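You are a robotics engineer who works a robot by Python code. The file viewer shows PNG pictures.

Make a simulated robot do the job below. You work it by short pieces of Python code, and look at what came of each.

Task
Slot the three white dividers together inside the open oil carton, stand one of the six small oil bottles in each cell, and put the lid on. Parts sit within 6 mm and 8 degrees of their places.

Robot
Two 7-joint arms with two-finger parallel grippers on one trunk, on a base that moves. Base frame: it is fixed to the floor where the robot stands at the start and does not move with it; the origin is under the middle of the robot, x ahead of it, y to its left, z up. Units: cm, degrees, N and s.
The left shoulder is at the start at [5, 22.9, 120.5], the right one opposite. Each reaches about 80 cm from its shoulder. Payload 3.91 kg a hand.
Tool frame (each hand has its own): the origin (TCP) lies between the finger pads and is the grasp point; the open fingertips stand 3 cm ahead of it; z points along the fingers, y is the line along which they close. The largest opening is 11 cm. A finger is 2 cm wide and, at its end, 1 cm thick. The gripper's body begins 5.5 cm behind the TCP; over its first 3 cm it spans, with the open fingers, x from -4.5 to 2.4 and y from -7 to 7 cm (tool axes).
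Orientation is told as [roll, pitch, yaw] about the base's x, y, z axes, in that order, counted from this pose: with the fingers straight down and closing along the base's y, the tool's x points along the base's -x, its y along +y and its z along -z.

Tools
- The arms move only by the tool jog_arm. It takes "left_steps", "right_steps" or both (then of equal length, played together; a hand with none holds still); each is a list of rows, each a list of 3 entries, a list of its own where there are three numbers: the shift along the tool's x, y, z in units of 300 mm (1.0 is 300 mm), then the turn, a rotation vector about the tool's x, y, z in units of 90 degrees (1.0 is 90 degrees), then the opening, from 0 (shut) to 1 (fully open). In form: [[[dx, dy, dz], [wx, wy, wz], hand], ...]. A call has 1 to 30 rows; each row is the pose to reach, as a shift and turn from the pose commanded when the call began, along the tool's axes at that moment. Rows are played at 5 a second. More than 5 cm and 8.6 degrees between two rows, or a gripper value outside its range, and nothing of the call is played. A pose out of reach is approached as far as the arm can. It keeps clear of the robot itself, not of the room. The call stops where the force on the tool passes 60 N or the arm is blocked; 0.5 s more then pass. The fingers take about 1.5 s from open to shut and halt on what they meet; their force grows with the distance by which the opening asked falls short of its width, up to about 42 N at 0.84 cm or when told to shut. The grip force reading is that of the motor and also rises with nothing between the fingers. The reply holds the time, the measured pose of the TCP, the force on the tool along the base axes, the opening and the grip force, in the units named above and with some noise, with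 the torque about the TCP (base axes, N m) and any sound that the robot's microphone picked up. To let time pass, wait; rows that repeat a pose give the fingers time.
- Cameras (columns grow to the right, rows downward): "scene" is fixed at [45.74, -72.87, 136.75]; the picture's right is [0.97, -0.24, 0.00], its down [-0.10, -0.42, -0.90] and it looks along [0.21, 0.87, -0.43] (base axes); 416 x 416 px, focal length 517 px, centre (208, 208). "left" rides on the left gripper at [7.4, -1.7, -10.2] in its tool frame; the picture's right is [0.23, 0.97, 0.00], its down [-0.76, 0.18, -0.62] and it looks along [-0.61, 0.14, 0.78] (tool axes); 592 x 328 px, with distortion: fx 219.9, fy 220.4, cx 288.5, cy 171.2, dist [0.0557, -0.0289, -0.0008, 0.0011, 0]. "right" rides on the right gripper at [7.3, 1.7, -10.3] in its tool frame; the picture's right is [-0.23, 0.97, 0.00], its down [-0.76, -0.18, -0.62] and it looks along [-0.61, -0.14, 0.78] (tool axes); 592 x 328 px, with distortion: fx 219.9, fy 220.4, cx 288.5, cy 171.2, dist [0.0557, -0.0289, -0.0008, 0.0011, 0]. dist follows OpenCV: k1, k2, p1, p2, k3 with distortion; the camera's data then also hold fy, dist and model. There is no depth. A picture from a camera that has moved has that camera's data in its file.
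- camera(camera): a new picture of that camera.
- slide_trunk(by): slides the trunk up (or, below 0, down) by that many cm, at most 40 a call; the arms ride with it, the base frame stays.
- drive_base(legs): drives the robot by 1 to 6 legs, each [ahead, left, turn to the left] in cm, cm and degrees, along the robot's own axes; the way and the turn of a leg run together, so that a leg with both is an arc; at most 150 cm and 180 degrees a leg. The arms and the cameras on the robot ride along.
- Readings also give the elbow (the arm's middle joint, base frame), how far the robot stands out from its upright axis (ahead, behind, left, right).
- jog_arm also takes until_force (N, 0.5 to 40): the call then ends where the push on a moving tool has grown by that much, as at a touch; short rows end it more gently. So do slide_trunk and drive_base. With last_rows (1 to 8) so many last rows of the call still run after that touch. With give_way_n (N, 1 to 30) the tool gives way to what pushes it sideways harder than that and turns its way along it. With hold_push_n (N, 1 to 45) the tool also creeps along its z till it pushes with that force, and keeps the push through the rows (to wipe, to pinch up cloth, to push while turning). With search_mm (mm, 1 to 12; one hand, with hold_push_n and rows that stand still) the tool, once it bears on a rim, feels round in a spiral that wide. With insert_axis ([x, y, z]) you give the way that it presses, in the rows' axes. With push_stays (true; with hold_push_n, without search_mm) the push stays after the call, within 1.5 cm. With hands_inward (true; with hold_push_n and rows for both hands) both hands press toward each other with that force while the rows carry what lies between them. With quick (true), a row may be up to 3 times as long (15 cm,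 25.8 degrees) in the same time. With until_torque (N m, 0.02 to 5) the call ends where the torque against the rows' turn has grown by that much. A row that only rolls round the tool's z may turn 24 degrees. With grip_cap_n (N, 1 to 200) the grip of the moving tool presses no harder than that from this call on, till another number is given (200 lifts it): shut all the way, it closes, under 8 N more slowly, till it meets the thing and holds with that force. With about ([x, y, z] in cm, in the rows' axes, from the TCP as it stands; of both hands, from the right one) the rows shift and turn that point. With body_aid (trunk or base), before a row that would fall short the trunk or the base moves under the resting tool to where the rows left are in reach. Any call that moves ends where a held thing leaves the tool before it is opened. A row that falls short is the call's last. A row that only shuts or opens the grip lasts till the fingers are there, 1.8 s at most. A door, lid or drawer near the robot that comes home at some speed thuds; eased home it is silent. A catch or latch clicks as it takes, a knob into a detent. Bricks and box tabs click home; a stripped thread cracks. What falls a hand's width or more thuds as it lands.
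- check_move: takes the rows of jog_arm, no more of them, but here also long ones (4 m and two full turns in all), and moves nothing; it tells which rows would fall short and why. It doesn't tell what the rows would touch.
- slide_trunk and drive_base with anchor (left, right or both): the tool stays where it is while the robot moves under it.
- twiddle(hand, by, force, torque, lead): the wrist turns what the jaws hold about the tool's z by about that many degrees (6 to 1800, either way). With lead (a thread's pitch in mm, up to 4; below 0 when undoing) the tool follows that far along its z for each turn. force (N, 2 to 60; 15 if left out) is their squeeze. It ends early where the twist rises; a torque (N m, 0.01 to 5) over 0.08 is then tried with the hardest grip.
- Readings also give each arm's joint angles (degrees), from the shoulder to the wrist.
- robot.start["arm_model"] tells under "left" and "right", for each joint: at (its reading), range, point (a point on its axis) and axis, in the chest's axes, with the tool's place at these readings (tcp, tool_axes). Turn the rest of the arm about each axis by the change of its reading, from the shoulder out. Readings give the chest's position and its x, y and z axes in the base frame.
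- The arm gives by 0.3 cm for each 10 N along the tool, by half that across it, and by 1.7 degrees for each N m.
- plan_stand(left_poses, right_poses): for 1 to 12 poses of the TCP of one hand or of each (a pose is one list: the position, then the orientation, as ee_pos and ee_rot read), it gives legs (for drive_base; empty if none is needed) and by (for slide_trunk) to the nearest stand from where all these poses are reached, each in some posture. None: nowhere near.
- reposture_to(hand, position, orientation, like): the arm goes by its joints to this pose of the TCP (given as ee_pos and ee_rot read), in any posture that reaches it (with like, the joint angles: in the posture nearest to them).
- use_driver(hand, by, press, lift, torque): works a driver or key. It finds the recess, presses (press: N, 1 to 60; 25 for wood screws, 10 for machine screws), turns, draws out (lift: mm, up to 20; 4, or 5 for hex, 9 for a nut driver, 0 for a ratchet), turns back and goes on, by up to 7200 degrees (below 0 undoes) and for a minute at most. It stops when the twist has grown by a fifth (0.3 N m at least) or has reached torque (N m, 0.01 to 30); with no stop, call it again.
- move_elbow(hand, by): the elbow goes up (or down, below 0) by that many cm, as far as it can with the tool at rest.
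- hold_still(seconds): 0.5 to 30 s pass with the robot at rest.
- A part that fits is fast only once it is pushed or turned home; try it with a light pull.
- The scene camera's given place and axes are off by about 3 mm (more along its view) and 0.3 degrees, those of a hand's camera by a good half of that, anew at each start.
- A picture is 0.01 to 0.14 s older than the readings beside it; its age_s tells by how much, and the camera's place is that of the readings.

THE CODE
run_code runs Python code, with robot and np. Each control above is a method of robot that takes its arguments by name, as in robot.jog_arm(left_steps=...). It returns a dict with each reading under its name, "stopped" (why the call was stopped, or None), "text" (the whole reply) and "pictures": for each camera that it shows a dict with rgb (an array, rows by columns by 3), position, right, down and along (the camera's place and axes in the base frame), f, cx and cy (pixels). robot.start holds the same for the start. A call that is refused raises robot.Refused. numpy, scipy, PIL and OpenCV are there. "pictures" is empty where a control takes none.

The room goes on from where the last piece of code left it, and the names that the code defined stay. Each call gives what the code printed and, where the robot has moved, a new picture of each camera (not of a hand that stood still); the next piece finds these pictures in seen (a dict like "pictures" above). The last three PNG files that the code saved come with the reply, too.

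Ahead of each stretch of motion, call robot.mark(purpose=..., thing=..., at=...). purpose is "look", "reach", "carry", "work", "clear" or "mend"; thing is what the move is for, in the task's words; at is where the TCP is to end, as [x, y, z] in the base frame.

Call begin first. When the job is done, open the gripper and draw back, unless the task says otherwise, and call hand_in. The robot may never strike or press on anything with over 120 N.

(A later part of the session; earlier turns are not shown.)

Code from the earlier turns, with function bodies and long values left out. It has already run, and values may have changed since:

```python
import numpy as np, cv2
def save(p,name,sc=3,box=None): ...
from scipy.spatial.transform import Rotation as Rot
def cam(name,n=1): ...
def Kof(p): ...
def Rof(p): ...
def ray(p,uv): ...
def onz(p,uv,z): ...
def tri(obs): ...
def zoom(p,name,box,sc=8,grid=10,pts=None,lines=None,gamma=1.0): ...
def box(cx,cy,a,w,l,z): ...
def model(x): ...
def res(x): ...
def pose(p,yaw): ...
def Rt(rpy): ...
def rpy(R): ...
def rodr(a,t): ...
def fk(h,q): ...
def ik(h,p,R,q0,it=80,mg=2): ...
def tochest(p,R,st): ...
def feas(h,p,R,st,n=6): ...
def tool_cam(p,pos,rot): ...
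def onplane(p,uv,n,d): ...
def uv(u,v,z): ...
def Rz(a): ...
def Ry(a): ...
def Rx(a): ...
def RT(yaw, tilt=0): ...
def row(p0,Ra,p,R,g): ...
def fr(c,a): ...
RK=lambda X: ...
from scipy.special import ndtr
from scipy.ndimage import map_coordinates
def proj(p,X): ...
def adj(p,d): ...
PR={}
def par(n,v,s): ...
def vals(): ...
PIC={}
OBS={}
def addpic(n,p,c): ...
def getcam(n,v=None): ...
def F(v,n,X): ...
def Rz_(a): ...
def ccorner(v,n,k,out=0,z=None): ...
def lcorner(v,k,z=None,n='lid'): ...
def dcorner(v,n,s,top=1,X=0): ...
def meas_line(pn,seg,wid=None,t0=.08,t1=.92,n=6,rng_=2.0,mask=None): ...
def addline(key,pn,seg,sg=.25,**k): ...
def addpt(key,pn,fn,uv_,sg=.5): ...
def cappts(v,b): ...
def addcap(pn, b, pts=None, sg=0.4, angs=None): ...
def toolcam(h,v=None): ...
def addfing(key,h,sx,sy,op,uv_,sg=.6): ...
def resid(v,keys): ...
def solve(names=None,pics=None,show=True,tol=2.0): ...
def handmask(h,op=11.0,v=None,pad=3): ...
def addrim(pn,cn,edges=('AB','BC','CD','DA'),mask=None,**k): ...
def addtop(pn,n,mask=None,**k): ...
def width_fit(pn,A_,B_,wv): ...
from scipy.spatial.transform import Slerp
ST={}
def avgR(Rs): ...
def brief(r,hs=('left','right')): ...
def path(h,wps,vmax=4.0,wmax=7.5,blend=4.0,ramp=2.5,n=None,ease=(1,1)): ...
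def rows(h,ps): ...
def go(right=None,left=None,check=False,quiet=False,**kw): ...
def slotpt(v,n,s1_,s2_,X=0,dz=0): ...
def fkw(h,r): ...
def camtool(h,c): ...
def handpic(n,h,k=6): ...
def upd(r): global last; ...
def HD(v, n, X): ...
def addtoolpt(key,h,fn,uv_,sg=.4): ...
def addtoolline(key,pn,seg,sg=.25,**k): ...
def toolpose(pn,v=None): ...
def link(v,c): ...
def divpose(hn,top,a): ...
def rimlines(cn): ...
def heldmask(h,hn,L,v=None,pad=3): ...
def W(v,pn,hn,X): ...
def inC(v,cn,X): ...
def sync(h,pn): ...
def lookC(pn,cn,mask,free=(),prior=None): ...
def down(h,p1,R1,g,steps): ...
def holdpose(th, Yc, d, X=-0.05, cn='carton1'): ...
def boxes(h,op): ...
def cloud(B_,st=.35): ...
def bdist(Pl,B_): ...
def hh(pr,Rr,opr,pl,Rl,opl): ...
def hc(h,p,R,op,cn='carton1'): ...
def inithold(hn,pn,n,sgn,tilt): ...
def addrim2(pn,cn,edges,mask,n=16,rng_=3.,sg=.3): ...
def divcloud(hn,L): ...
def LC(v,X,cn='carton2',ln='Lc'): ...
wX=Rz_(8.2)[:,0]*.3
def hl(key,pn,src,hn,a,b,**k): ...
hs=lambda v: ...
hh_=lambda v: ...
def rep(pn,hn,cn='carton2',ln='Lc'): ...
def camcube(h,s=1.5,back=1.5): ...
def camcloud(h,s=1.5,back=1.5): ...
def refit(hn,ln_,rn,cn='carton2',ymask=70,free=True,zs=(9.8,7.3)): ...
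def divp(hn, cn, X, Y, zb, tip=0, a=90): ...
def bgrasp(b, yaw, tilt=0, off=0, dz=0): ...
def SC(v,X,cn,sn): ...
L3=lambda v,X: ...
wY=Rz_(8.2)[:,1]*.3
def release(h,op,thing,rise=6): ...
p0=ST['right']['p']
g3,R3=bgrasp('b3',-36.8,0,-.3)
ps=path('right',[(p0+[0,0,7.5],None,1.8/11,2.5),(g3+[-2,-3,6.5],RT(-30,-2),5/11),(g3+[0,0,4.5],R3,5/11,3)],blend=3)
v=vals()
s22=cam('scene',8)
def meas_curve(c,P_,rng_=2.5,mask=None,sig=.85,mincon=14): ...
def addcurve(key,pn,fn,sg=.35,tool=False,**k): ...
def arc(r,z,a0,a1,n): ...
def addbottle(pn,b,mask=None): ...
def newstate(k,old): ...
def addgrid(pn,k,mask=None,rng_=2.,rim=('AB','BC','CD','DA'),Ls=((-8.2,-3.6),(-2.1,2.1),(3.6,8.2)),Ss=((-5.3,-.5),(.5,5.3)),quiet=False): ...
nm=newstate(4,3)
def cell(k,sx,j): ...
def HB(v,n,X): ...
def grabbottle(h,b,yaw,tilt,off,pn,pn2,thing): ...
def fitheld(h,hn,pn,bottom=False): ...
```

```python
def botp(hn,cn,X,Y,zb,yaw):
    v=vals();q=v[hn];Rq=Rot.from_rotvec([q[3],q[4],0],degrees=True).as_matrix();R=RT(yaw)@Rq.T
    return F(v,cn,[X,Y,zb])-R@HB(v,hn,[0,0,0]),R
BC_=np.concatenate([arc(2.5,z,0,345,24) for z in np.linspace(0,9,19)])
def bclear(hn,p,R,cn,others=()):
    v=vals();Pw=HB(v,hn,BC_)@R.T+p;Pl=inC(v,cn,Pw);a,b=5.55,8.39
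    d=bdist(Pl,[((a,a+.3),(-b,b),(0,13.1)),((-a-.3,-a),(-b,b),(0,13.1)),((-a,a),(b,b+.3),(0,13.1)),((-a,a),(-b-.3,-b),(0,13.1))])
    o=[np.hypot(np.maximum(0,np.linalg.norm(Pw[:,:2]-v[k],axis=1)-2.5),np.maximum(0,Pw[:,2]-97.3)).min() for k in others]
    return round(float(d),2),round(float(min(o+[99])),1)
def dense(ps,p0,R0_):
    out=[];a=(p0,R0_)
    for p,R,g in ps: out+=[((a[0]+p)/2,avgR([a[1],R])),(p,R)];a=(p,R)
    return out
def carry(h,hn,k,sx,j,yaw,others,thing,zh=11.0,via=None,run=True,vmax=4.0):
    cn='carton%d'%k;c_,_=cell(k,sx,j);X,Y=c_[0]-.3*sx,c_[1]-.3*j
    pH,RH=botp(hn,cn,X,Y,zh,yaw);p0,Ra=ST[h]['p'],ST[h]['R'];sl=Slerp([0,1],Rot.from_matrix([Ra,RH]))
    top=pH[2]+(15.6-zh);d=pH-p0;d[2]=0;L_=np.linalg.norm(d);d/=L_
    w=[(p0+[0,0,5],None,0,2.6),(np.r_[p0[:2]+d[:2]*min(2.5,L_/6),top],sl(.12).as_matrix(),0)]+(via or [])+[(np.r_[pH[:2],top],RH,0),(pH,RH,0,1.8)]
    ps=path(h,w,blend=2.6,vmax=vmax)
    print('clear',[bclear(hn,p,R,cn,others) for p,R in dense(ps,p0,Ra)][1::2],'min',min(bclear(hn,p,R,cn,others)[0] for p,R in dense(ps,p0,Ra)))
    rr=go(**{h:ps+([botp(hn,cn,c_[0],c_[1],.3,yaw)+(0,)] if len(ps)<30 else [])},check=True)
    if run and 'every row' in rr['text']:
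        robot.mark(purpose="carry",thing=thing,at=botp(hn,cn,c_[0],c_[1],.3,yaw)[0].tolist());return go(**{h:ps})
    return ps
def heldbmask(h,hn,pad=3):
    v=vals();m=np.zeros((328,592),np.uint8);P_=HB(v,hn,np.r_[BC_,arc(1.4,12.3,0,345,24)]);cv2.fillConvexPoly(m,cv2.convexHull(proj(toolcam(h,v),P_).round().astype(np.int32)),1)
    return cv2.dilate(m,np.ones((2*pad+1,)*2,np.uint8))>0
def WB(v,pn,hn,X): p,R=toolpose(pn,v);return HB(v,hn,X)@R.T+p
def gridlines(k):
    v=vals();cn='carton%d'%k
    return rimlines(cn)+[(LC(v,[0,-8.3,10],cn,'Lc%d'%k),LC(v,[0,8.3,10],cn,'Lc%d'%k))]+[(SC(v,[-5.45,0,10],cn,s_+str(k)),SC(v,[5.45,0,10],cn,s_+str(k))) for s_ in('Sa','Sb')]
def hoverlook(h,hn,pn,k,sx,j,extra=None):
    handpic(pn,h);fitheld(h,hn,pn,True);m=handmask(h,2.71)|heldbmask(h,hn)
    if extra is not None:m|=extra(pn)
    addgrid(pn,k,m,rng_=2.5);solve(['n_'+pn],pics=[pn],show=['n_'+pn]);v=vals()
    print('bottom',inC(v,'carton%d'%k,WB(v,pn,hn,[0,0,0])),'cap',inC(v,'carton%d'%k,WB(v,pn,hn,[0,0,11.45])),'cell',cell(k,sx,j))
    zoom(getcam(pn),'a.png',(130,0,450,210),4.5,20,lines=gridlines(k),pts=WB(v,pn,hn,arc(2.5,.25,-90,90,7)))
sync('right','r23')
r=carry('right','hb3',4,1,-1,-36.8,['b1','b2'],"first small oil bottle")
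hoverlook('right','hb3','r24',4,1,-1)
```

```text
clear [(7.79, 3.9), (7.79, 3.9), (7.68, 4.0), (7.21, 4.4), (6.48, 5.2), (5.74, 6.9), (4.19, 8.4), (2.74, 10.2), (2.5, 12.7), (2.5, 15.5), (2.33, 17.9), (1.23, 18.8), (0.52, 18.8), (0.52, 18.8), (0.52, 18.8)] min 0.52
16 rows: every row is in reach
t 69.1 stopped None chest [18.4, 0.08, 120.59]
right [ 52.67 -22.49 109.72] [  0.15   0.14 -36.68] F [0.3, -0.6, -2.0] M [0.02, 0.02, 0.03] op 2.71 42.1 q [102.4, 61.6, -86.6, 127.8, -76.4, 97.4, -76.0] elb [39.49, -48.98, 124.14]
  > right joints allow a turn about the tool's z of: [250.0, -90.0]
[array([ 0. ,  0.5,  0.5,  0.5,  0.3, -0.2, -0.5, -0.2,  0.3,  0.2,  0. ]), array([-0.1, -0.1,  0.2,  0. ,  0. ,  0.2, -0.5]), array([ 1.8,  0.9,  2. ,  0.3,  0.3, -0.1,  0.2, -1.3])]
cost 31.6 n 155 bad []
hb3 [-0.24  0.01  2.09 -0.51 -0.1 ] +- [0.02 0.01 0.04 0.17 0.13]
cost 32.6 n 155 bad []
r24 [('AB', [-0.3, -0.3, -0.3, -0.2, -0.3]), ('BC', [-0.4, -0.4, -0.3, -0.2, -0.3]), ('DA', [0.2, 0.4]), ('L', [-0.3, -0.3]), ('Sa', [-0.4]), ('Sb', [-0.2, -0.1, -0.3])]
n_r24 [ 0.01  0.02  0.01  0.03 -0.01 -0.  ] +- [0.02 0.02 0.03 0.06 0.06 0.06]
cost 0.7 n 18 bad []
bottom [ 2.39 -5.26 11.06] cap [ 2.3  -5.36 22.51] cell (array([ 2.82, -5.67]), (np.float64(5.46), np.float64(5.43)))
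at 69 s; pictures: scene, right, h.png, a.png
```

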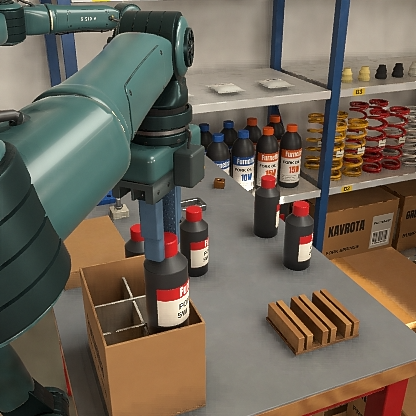

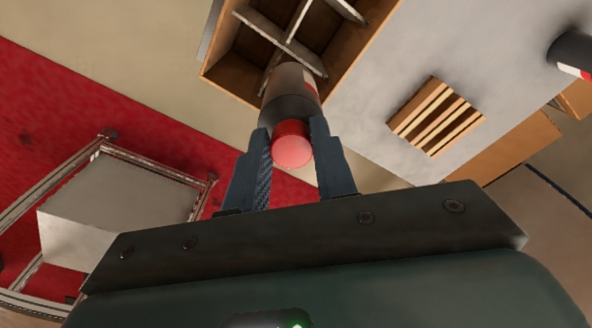

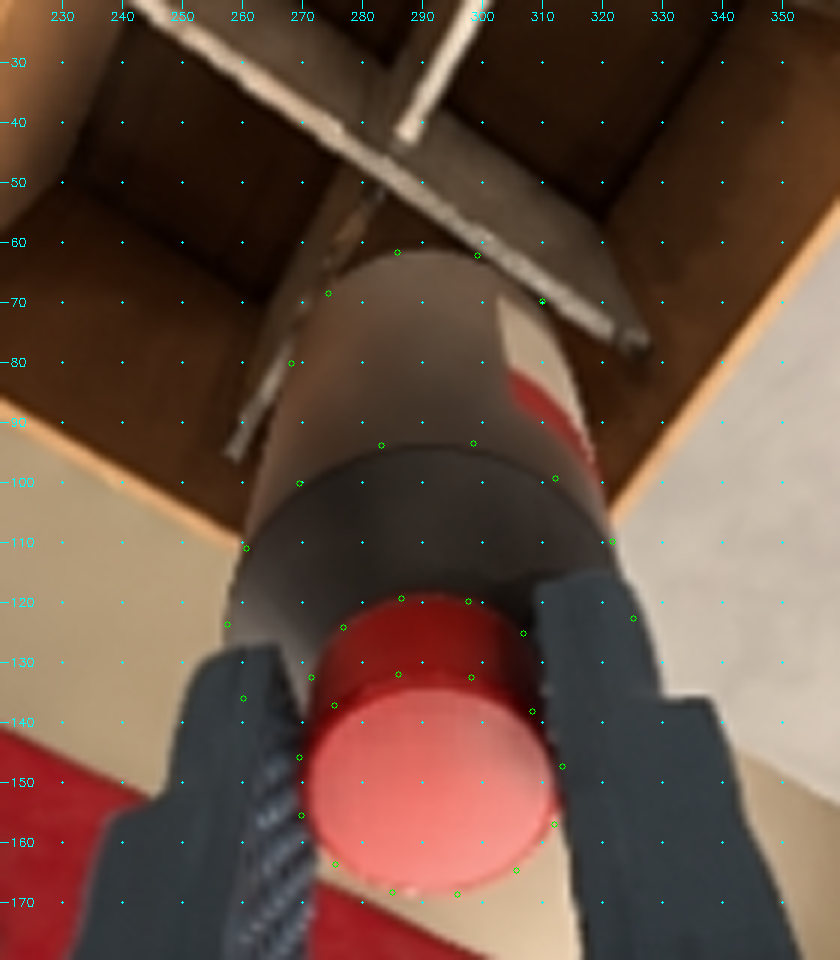

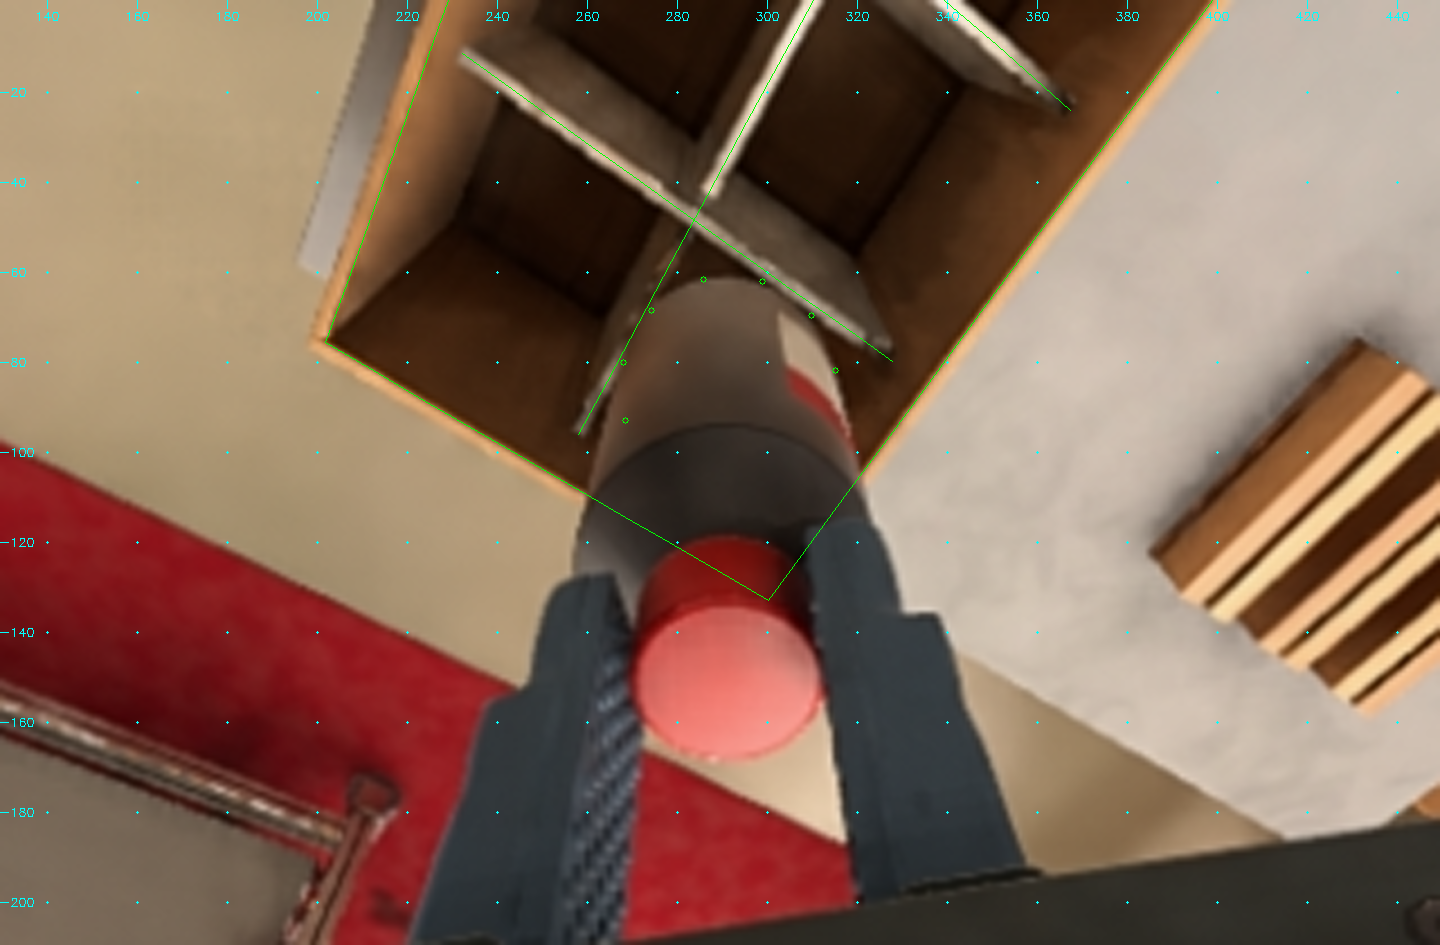

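```python
PR['hb3'][2][3:]=[.08,.12];solve(['hb3'],pics=[None],show=['hb3'])
def insert(h,hn,pn,k,sx,j,yaw,thing,bias=.06):
    sync(h,pn);v=vals();cn='carton%d'%k;c_,_=cell(k,sx,j);b0=inC(v,cn,WB(v,pn,hn,[0,0,0]));print('from',b0,'to',c_)
    X,Y=c_[0]+bias*sx,c_[1]+bias*j
    way=[((b0[0]+X)/2,(b0[1]+Y)/2,b0[2]-.1),(X,Y,b0[2]-.25),(X,Y,10.5),(X,Y,10.1),(X,Y,9.6)]+[(c_[0],c_[1],z) for z in list(np.arange(9.1,.7,-.5))+[.38,.2]]
    ps=[botp(hn,cn,*w,yaw)+(0,) for w in way]
    robot.mark(purpose="carry",thing=thing,at=ps[-1][0].tolist())
    r=go(**{h:ps},until_force=4.5);v=vals()
    b=inC(v,cn,ST[h]['R']@HB(v,hn,[0,0,0])+ST[h]['p']);print('bottom now',b,'finger-wall',hc(h,ST[h]['p'],ST[h]['R'],2.71,cn),hc(h,ST[h]['p'],ST[h]['R'],3.3,cn));return b
b=insert('right','hb3','r24',4,1,-1,-36.8,"first small oil bottle")
```

```text
hb3 [-0.24  0.02  2.09 -0.08 -0.1 ] +- [0.02 0.01 0.04 0.08 0.09]
cost 35.6 n 155 bad []
from [ 2.34 -5.31 11.06] to [ 2.82 -5.67]
t 74.7 stopped stopped in row 24 (right hand): the force on the tool changed by as much as was asked; the commanded pose now lies on the row's line, as far along as the tool got chest [18.38, 0.03, 120.25]
right [ 53.22 -22.7   99.13] [ -0.34  -0.02 -37.17] F [0.6, -0.6, -1.9] M [0.01, -0.02, -0.01] op 2.71 42.2 q [91.5, 62.0, -96.4, 128.7, -92.6, 85.9, -76.1] elb [39.66, -49.07, 120.44]
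  > right joints allow a turn about the tool's z of: [240.0, -90.0]
  > stopped in row 24 (right hand): the force on the tool changed by as much as was asked; the commanded pose now lies on the row's line, as far along as the tool got
bottom now [ 2.78 -5.68  0.46] finger-wall 0.5620889335006627 0.3540373051751562
at 75 s; pictures: scene, right
```

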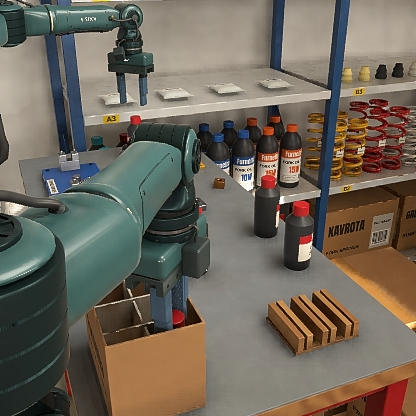

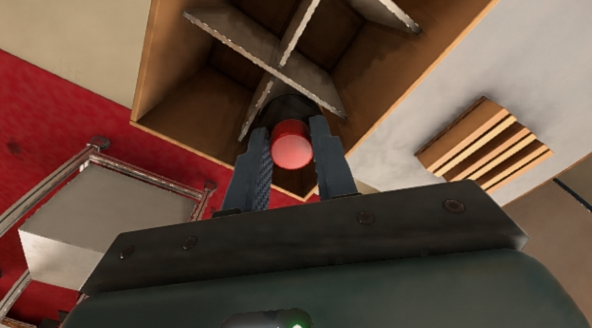

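```python
def tobottle(h,b,yaw,tilt,off,cn,pn,thing,extra=None,rise=5.2,other=None):
    p0,Ra=ST[h]['p'],ST[h]['R'];g,R=bgrasp(b,yaw,tilt,off);sl=Slerp([0,1],Rot.from_matrix([Ra,R]));d=g-p0;d[2]=0;d/=np.linalg.norm(d)
    ps=path(h,[(p0+[0,0,2.2],None,None,2.0),(p0+[0,0,rise+.8],sl(.03).as_matrix(),None,2.5)]+(extra or [])+[(g-d*3+[0,0,6.2],sl(.92).as_matrix(),5/11),(g+[0,0,4.5],R,5/11,3)],blend=2.2)
    print('rim',[round(float(hc(h,p,R_,g_*11,cn)),1) for p,R_,g_ in ps[:10]])
    a={h:ps}
    if other:a.update(other)
    rr=go(**a,check=True);assert 'every row' in rr['text']
    robot.mark(purpose="reach",thing=thing,at=g.tolist())
    r=go(**a);lookbottle(h,b,pn)
def lookbottle(h,b,pn):
    handpic(pn,h);addbottle(pn,b,handmask(h,ST[h]['op']));solve([b,'n_'+pn],show=[b,'n_'+pn]);v=vals()
    zoom(getcam(pn),'a.png',(200,20,380,180),5,10,pts=cappts(v,b)[::4])
release('right',3.4,"first small oil bottle")
tobottle('right','b1',-82,0,-.3,'carton4','r25',"second small oil bottle")
s25=cam('scene',8);addpic('s25',s25,'scene');zoom(getcam('s25'),'c.png',(60,230,230,416),6,10,lines=gridlines(4))
```

```text
opened 3.39 [-1.4, 0.5, 0.5] None
rim [0.3, 0.3, 1.6, 3.6, 3.8, 3.8, 3.8, 3.8, 5.0, 7.5]
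12 rows: every row is in reach
t 78.1 stopped None chest [18.32, -0.04, 120.21]
right [ 52.27   1.41 103.34] [ -0.08   0.13 -82.02] F [-0.3, 0.2, -0.2] M [-0.01, 0.01, 0.02] op 5.05 0.0 q [97.4, 14.3, -93.0, 111.1, -83.7, 86.2, -1.6] elb [53.44, -28.67, 123.96]
  > right joints allow a turn about the tool's z of: [220.0, -170.0]
[ 0.  -0.2 -0.3 -0.5 -0.5 -0.5  0.5  0.3  0.3  0.5  0.5  0.5  0.3  0.   0.3  0.3  0.5  0.5  0.8] [-0.5 -0.2 -0.1  0.2  0.3  0.4  0.7]
b1 [52.29  1.19] +- [0.01 0.01]
n_r25 [ 0.03  0.    0.02  0.   -0.02 -0.  ] +- [0.02 0.02 0.03 0.06 0.06 0.07]
cost 156.0 n 1200 bad [(('r3', 'm11'), [-1.0, -3.6]), (('s20', 'sv2'), [-2.4, -2.0])]
at 78 s; pictures: scene, right, a.png, c.png
```

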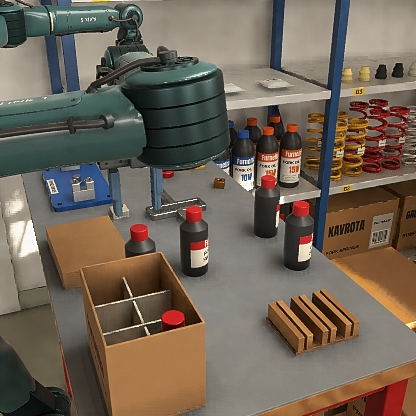

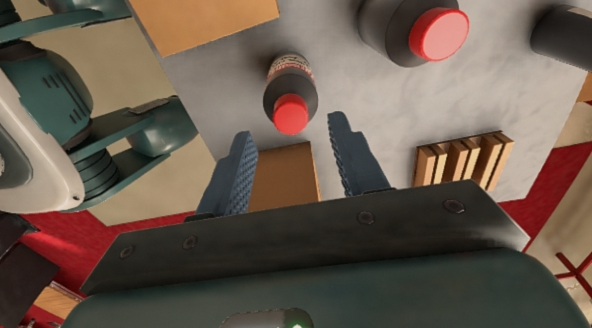

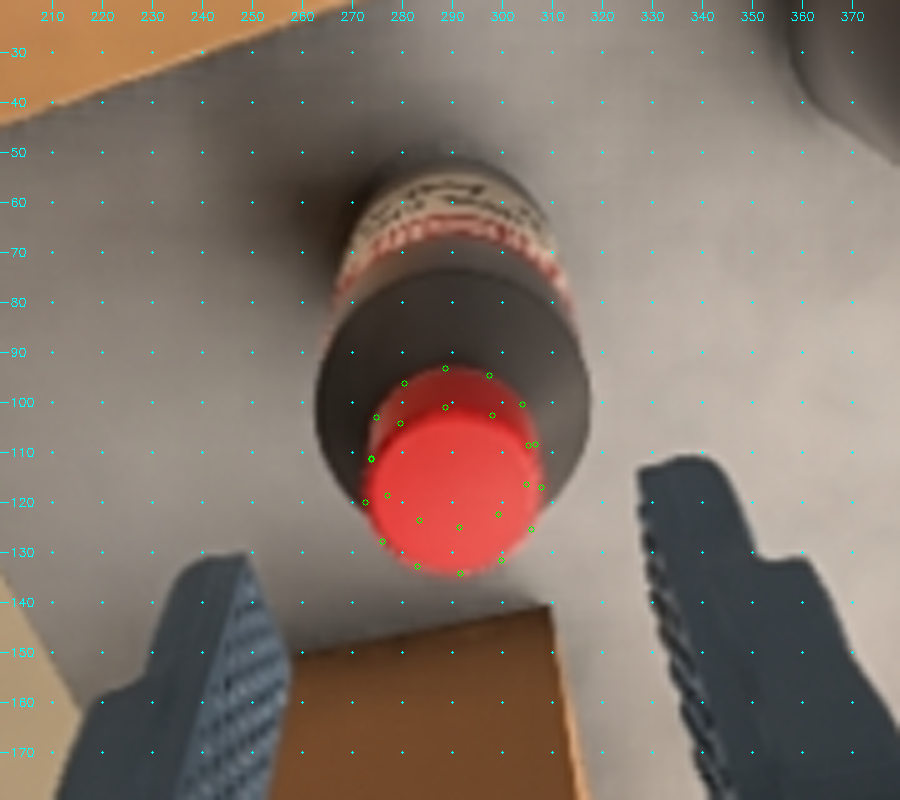

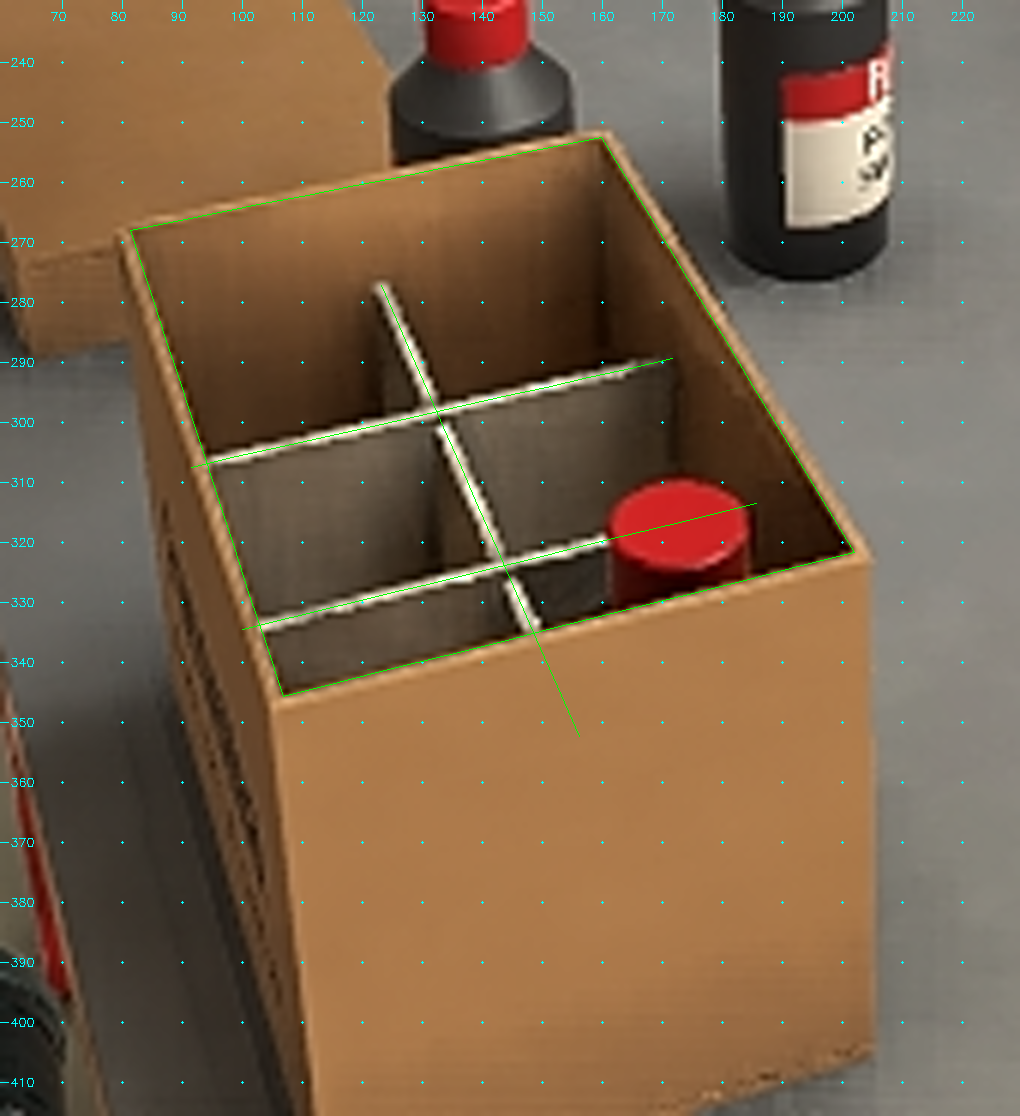

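```python
def grabbottle(h,b,yaw,tilt,off,pn,pn2,thing):
    sync(h,pn);g,R=bgrasp(b,yaw,tilt,off)
    robot.mark(purpose="reach",thing=thing,at=g.tolist())
    ps=path(h,[(g,R,3.7/11)],vmax=1.8,ramp=1.5)+[(g,R,0.)]
    r=go(**{h:ps});assert 2.6<r[h+'_opening']<2.85 and r['stopped'] is None
    c=handpic(pn2,h);v=vals();p,Rw=toolpose(pn2);x=Rw.T@(np.r_[v[b],v['zt'][0]+11.45]-p);up=Rw.T@[0,0,-1.]
    hn='h'+b;par(hn,[x[0],0,x[2],0,np.degrees(np.arctan2(up[0],up[2]))],[.12,.03,.06,.08,.12]);print('expected',x,PR[hn][0])
    fitheld(h,hn,pn2);sync(h,pn2);return hn
hn=grabbottle('right','b1',-82,0,-.3,'r25','r26',"second small oil bottle")
r=carry('right','hb1',4,-1,-1,-126.8,['b2'],"second small oil bottle")
hoverlook('right','hb1','r27',4,-1,-1)
```

```text
t 79.8 stopped None chest [18.32, -0.04, 120.21]
right [52.32  1.63 98.7 ] [ -0.05   0.22 -81.98] F [-0.8, -0.5, 0.6] M [0.03, -0.05, -0.04] op 2.65 41.7 q [92.9, 13.6, -97.4, 110.8, -89.7, 82.5, -1.0] elb [54.26, -28.39, 121.54]
  > right joints allow a turn about the tool's z of: [170.0, -170.0]
expected [-0.44 -0.1   2.12] [-0.44  0.    2.12  0.   -0.22]
[array([1.9, 1. , 1. , 1. , 1. , 1.3, 1.5, 1. , 1.5, 1.7, 0.5, 0.4]), array([1. , 0.9, 1.2, 1.2, 1.3, 1.2])]
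cost 42.4 n 173 bad []
hb1 [-0.34  0.    2.1  -0.   -0.2 ] +- [0.02 0.01 0.05 0.08 0.12]
cost 44.2 n 174 bad []
clear [(7.23, 5.8), (7.23, 5.8), (7.11, 5.8), (6.6, 6.2), (5.78, 6.7), (4.91, 7.9), (3.02, 10.4), (2.5, 13.5), (2.51, 16.7), (3.81, 20.2), (3.05, 23.6), (2.46, 26.3), (1.2, 27.3), (0.47, 27.3), (0.47, 27.3), (0.47, 27.3)] min 0.47
17 rows: every row is in reach
t 83.3 stopped None chest [18.4, -0.01, 120.41]
right [ 48.2  -23.14 109.81] [   0.29    0.2  -126.51] F [-0.3, -0.9, -2.1] M [0.06, -0.02, 0.01] op 2.61 41.8 q [104.7, 66.9, -85.4, 136.9, -73.0, 97.9, 18.0] elb [37.09, -50.88, 124.38]
  > right joints allow a turn about the tool's z of: [150.0, -190.0]
[array([ 2.2, -1.7, -1.8, -2. , -2.1, -2. , -2.1, -2.1,  1.4, -0.3, -0.1, -0.1]), array([-0.5, -0.5, -0.3, -0.3, -0.5, -0.3]), array([ 1.5,  0. , -0.2,  0. ,  2.2])]
cost 107.4 n 197 bad [((None, 'hb1shr27'), [-7.1, 4.0, 4.2, 4.8, 5.1, 4.9, 5.2, 5.4, -4.4, 0.7, 0.2, 0.4]), ((None, 'hb1bor27'), [-3.3, -0.2, 0.3, -0.0, -4.4])]
hb1 [-0.36 -0.01  2.1  -0.01 -0.12] +- [0.02 0.01 0.04 0.08 0.1 ]
cost 105.1 n 197 bad [((None, 'hb1shr27'), [-6.8, 3.7, 4.3, 4.3, 5.1, 4.8, 5.1, 5.1, -4.1, 0.8, 0.2, 0.5]), ((None, 'hb1bor27'), [-3.0, -0.0, 0.2, -0.0, -4.4])]
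r27 [('AB', [-0.1, -0.1, -0.2, -0.2, -0.2, -0.1]), ('BC', [0.8]), ('CD', [-0.4, -0.2]), ('DA', [-1.2, -1.1, -1.0, -0.8, -1.0, 2.1]), ('L', [0.7, 0.6, 0.6]), ('Sa', [0.1, -0.0, -0.0]), ('Sb', [0.0, -0.2])]
n_r27 [-0.01  0.05 -0.01  0.04  0.01  0.05] +- [0.03 0.02 0.02 0.06 0.06 0.06]
cost 12.6 n 23 bad [(('r27', 'rimDA'), [1.0, 0.8, 0.6, 0.1, 0.6, -7.9])]
bottom [-2.67 -5.5  11.17] cap [-2.71 -5.47 22.62] cell (array([-2.88, -5.68]), (np.float64(5.33), np.float64(5.41)))
at 83 s; pictures: scene, right, h.png, a.png
```

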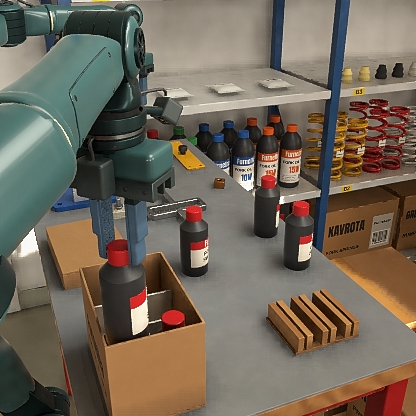

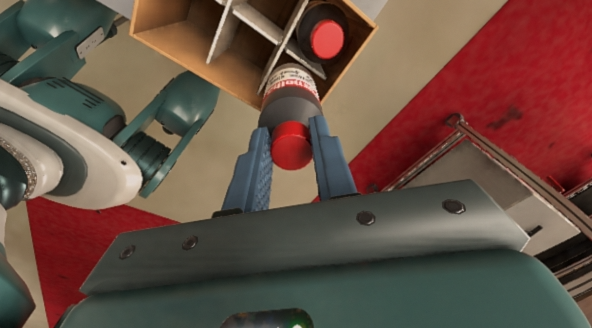

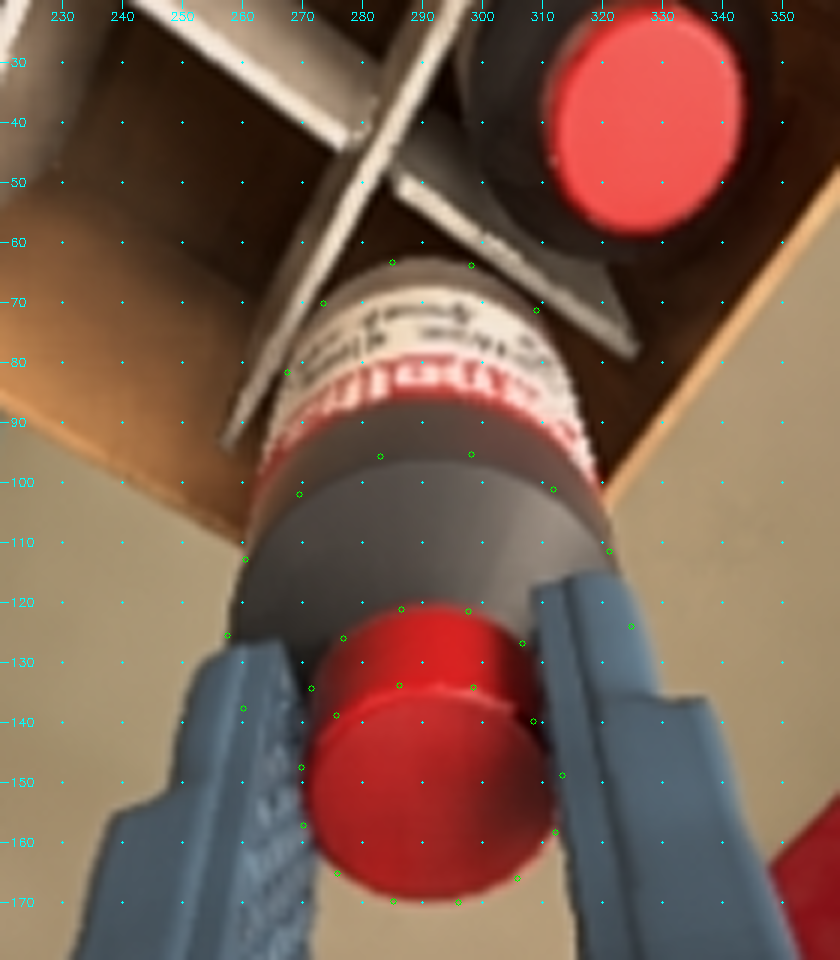

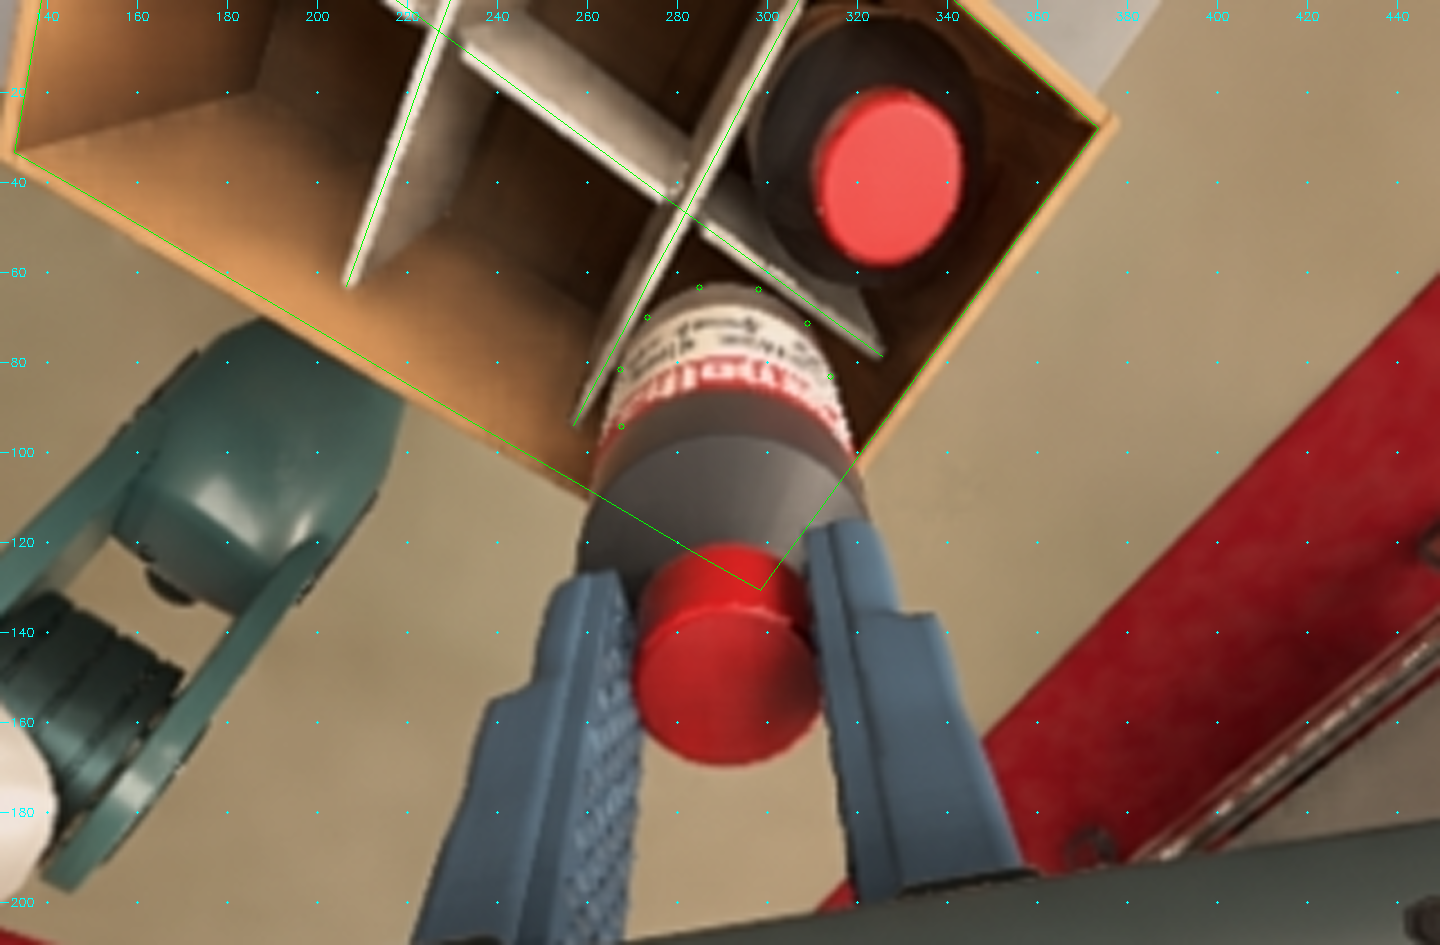

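```python
def dropheld(hn):
    for k in [k for k in OBS if k[0] is None and k[1].startswith(hn)]: del OBS[k]
dropheld('hb3')
b=insert('right','hb1','r27',4,-1,-1,-126.8,"second small oil bottle")
```

```text
from [-2.67 -5.5  11.17] to [-2.88 -5.68]
t 88.8 stopped stopped in row 24 (right hand): the force on the tool changed by as much as was asked; the commanded pose now lies on the row's line, as far along as the tool got chest [18.43, 0.03, 120.28]
right [ 48.06 -23.39  99.07] [   0.28    0.19 -126.99] F [0.4, 0.3, -1.9] M [0.01, 0.0, 0.01] op 2.61 42.3 q [91.0, 68.7, -96.7, 139.9, -94.5, 85.9, 18.4] elb [36.33, -51.16, 120.26]
  > right joints allow a turn about the tool's z of: [150.0, -190.0]
  > stopped in row 24 (right hand): the force on the tool changed by as much as was asked; the commanded pose now lies on the row's line, as far along as the tool got
bottom now [-2.79 -5.72  0.38] finger-wall 0.5999435031212403 0.39147297677611625
at 89 s; pictures: scene, right
```

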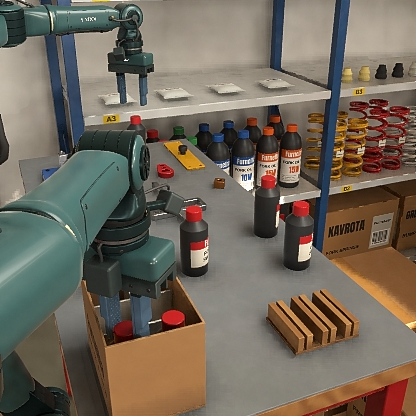

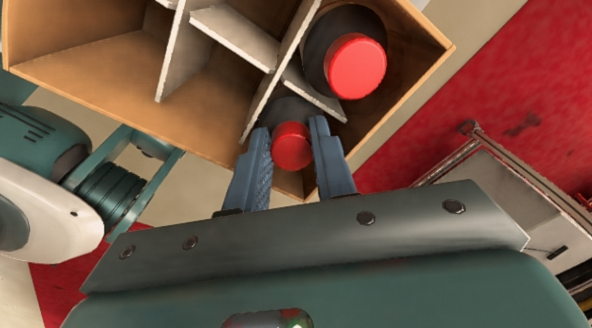

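```python
dropheld('hb1')
release('right',3.4,"second small oil bottle")
tobottle('right','b2',-150,0,0,'carton4','r28',"third small oil bottle")
s28=cam('scene',8);addpic('s28',s28,'scene');zoom(getcam('s28'),'c.png',(60,230,230,416),6,10,lines=gridlines(4))
```

```text
opened 3.44 [0.1, 0.7, 0.4] None
rim [0.4, 0.4, 1.6, 3.7, 4.6, 4.0, 3.8, 3.8, 4.6, 6.7]
14 rows: every row is in reach
t 92.5 stopped None chest [18.42, 0.04, 119.92]
right [ 62.21   5.78 103.12] [   0.     -0.26 -149.79] F [-0.1, -0.1, 0.0] M [-0.01, -0.01, 0.01] op 5.02 0.0 q [95.0, 4.2, -92.3, 82.8, -84.7, 89.0, 48.2] elb [54.49, -23.11, 122.79]
  > right joints allow a turn about the tool's z of: [120.0, -220.0]
[-1.2 -1.3 -1.3 -1.3 -1.  -0.2  0.8  1.5  1.5  1.8  2.3  1.8  1.2  0.8  0.9  0.8  0.5  0.3  0.2] [-0.7  0.   0.5  1.2  1.4  1.5  1.4]
b2 [62.21  5.7 ] +- [0.01 0.01]
n_r28 [ 0.05  0.05  0.02  0.07 -0.05 -0.02] +- [0.02 0.02 0.03 0.06 0.06 0.07]
cost 159.6 n 1204 bad [(('r3', 'm11'), [-1.0, -3.6]), (('s20', 'sv2'), [-2.4, -2.0]), (('r27', 'rimDA'), [1.0, 0.8, 0.6, 0.1, 0.6, -7.9])]
at 93 s; pictures: scene, right, a.png, c.png
```

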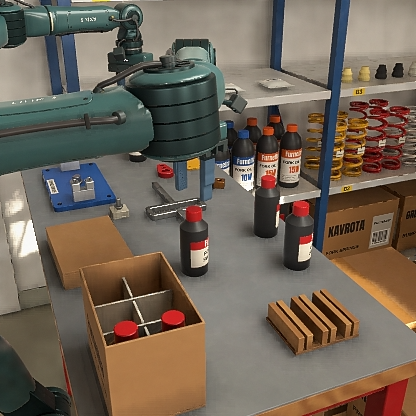

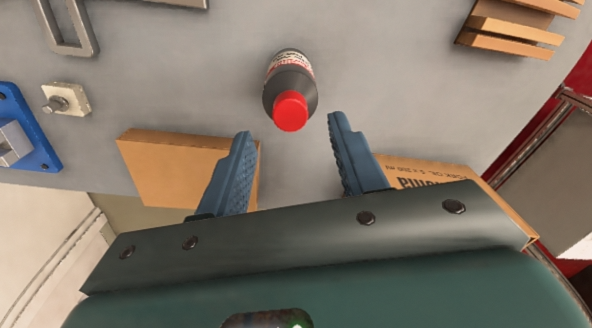

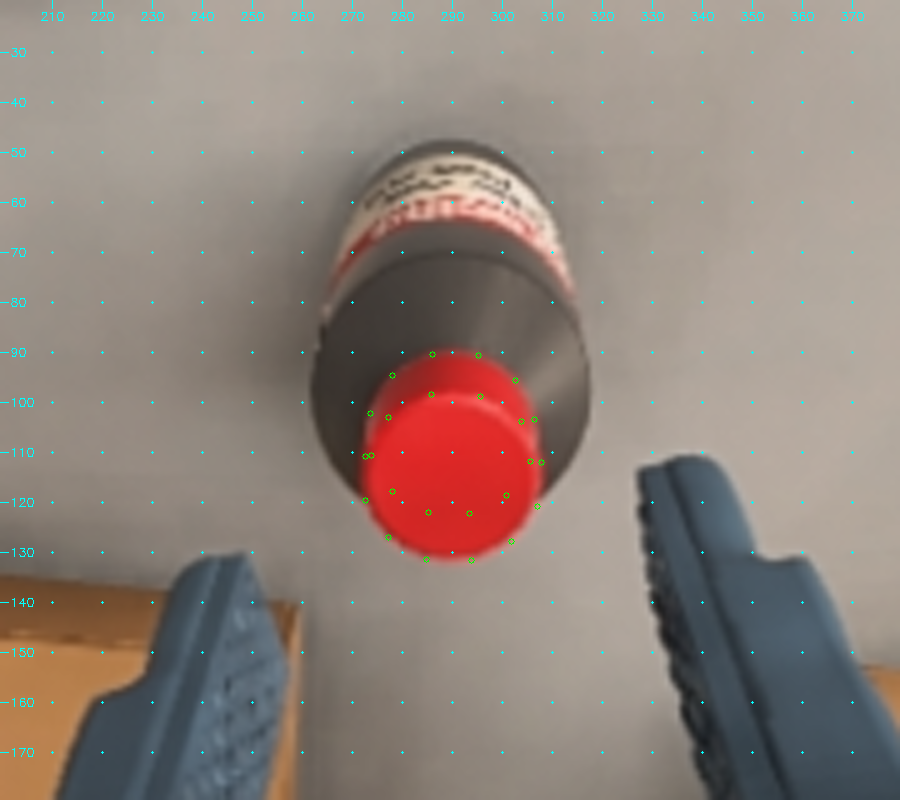

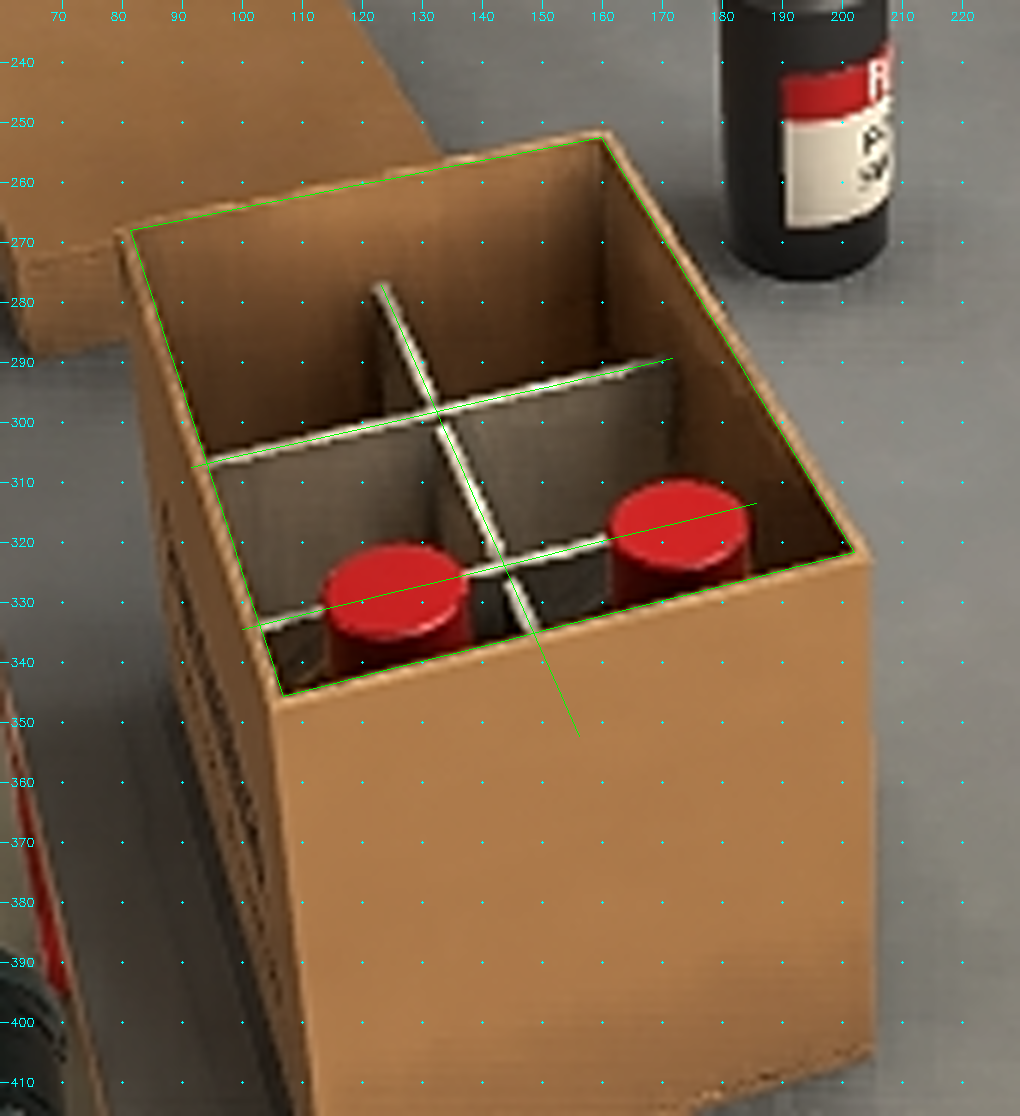

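```python
OBS.pop(('r27','rimDA'))
hn=grabbottle('right','b2',-150,0,0,'r28','r29',"third small oil bottle")
r=carry('right','hb2',4,-1,0,-172,[],"third small oil bottle")
hoverlook('right','hb2','r30',4,-1,0)
```

```text
t 94.2 stopped None chest [18.41, 0.03, 120.23]
right [62.34  5.62 98.76] [  -0.3    -0.01 -150.38] F [0.0, -0.6, 0.4] M [-0.05, -0.03, 0.01] op 2.73 41.6 q [91.2, 4.4, -96.1, 83.0, -87.9, 84.0, 48.8] elb [54.58, -23.12, 120.66]
  > right joints allow a turn about the tool's z of: [120.0, -220.0]
expected [-0.07 -0.13  2.18] [-0.07  0.    2.18  0.    0.01]
[array([ 1. ,  2. , -1.6, -1.1, -1.3, -1.3,  1.5,  1. ,  1. ,  1. ,  0.3,  0. , -0.1, -0.1]), array([0.5, 0.7, 0.8, 0.8, 0.9, 0.7, 0.7])]
cost 51.8 n 131 bad [((None, 'hb2shr29'), [-2.3, -4.8, 6.1, 4.9, 5.6, 5.7, -2.3, -1.0, -1.1, -1.4, 0.4, 0.9, 0.8, 0.5])]
hb2 [-0.02  0.    2.19 -0.02  0.  ] +- [0.02 0.01 0.05 0.08 0.12]
cost 47.6 n 130 bad [((None, 'hb2shr29'), [-2.0, -5.1, 6.3, 5.2, 6.4, -2.5, -1.1, -1.1, -1.2, 0.8, 1.0, 0.7, 0.4])]
clear [(13.61, 99.0), (13.61, 99.0), (13.5, 99.0), (13.0, 99.0), (12.16, 99.0), (11.15, 99.0), (8.56, 99.0), (5.12, 99.0), (2.62, 99.0), (2.5, 99.0), (2.5, 99.0), (3.81, 99.0), (2.61, 99.0), (1.18, 99.0), (0.48, 99.0), (0.48, 99.0), (0.48, 99.0)] min 0.48
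18 rows: every row is in reach
t 98.0 stopped None chest [18.42, 0.03, 120.28]
right [ 47.29 -18.   109.66] [  -0.07    0.2  -171.65] F [-0.5, 0.1, -1.3] M [-0.02, 0.0, 0.0] op 2.68 42.1 q [102.8, 55.4, -83.0, 137.6, -72.2, 96.2, 75.3] elb [42.25, -47.61, 125.02]
  > right joints allow a turn about the tool's z of: [100.0, -250.0]
[array([-1.6,  1.9, -1.5, -1.5, -1.7, -1.5, -1.5, -1.8, -1.8,  1.7,  0.8, -0.3, -0.2, -0.1]), array([-0.2,  0. ,  0. ,  0. ,  0.2,  0.2, -0.1]), array([-1.5,  0.2,  0.3,  2.3,  1.3,  2.3, -2. , -1.2, -0.6])]
cost 120.0 n 160 bad [((None, 'hb2shr29'), [-3.4, -6.5, 5.1, 4.1, 5.3, -3.3, -1.7, -1.6, -1.5, 0.6, 1.0, 0.7, 0.5]), ((None, 'hb2shr30'), [3.2, -6.8, 3.0, 3.0, 3.7, 3.2, 3.4, 4.4, 4.5, -5.2, -2.5, 0.8, 0.6, 0.4]), ((None, 'hb2bor30'), [2.4, -1.0, -1.2, -5.1, -3.0, -4.9, 3.8, 2.3, 1.1])]
hb2 [-0.07 -0.03  2.29 -0.05 -0.07] +- [0.02 0.01 0.04 0.07 0.1 ]
cost 108.3 n 157 bad [((None, 'hb2shr29'), [-3.6, -6.8, 4.8, 3.8, 5.1, -3.5, -1.9, -1.7, -1.6, 0.5, 0.9, 0.7, 0.4]), ((None, 'hb2shr30'), [2.9, -7.1, 2.6, 2.9, 3.5, 2.9, 3.2, 4.4, 4.4, -5.6, -3.0, 0.8, 0.5, 0.2]), ((None, 'hb2bor30'), [2.0, -1.5, -1.6, -3.6, 3.0, 1.7, 0.9])]
r30 [('AB', [1.4, 1.4, 1.5, 1.4, 1.6, 1.6, 1.6]), ('BC', [0.0]), ('CD', [-1.8, -1.8, -1.8, -1.7, -1.7, -1.6, -1.6, -1.5, -1.4, -1.3]), ('DA', [-0.7, -0.7, -0.8]), ('L', [0.5, 0.6, 0.5]), ('L', [0.3]), ('L', [0.3, 0.3, 0.3]), ('Sa', [1.5, 1.5, 1.8]), ('Sb', [1.6, 1.5])]
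n_r30 [-0.08  0.05 -0.01  0.06  0.11  0.02] +- [0.02 0.02 0.02 0.06 0.05 0.05]
cost 6.3 n 33 bad []
bottom [-2.67  0.19 10.84] cap [-2.69  0.16 22.29] cell (array([-2.87,  0.04]), (np.float64(5.36), np.float64(5.42)))
at 98 s; pictures: scene, right, h.png, a.png
```

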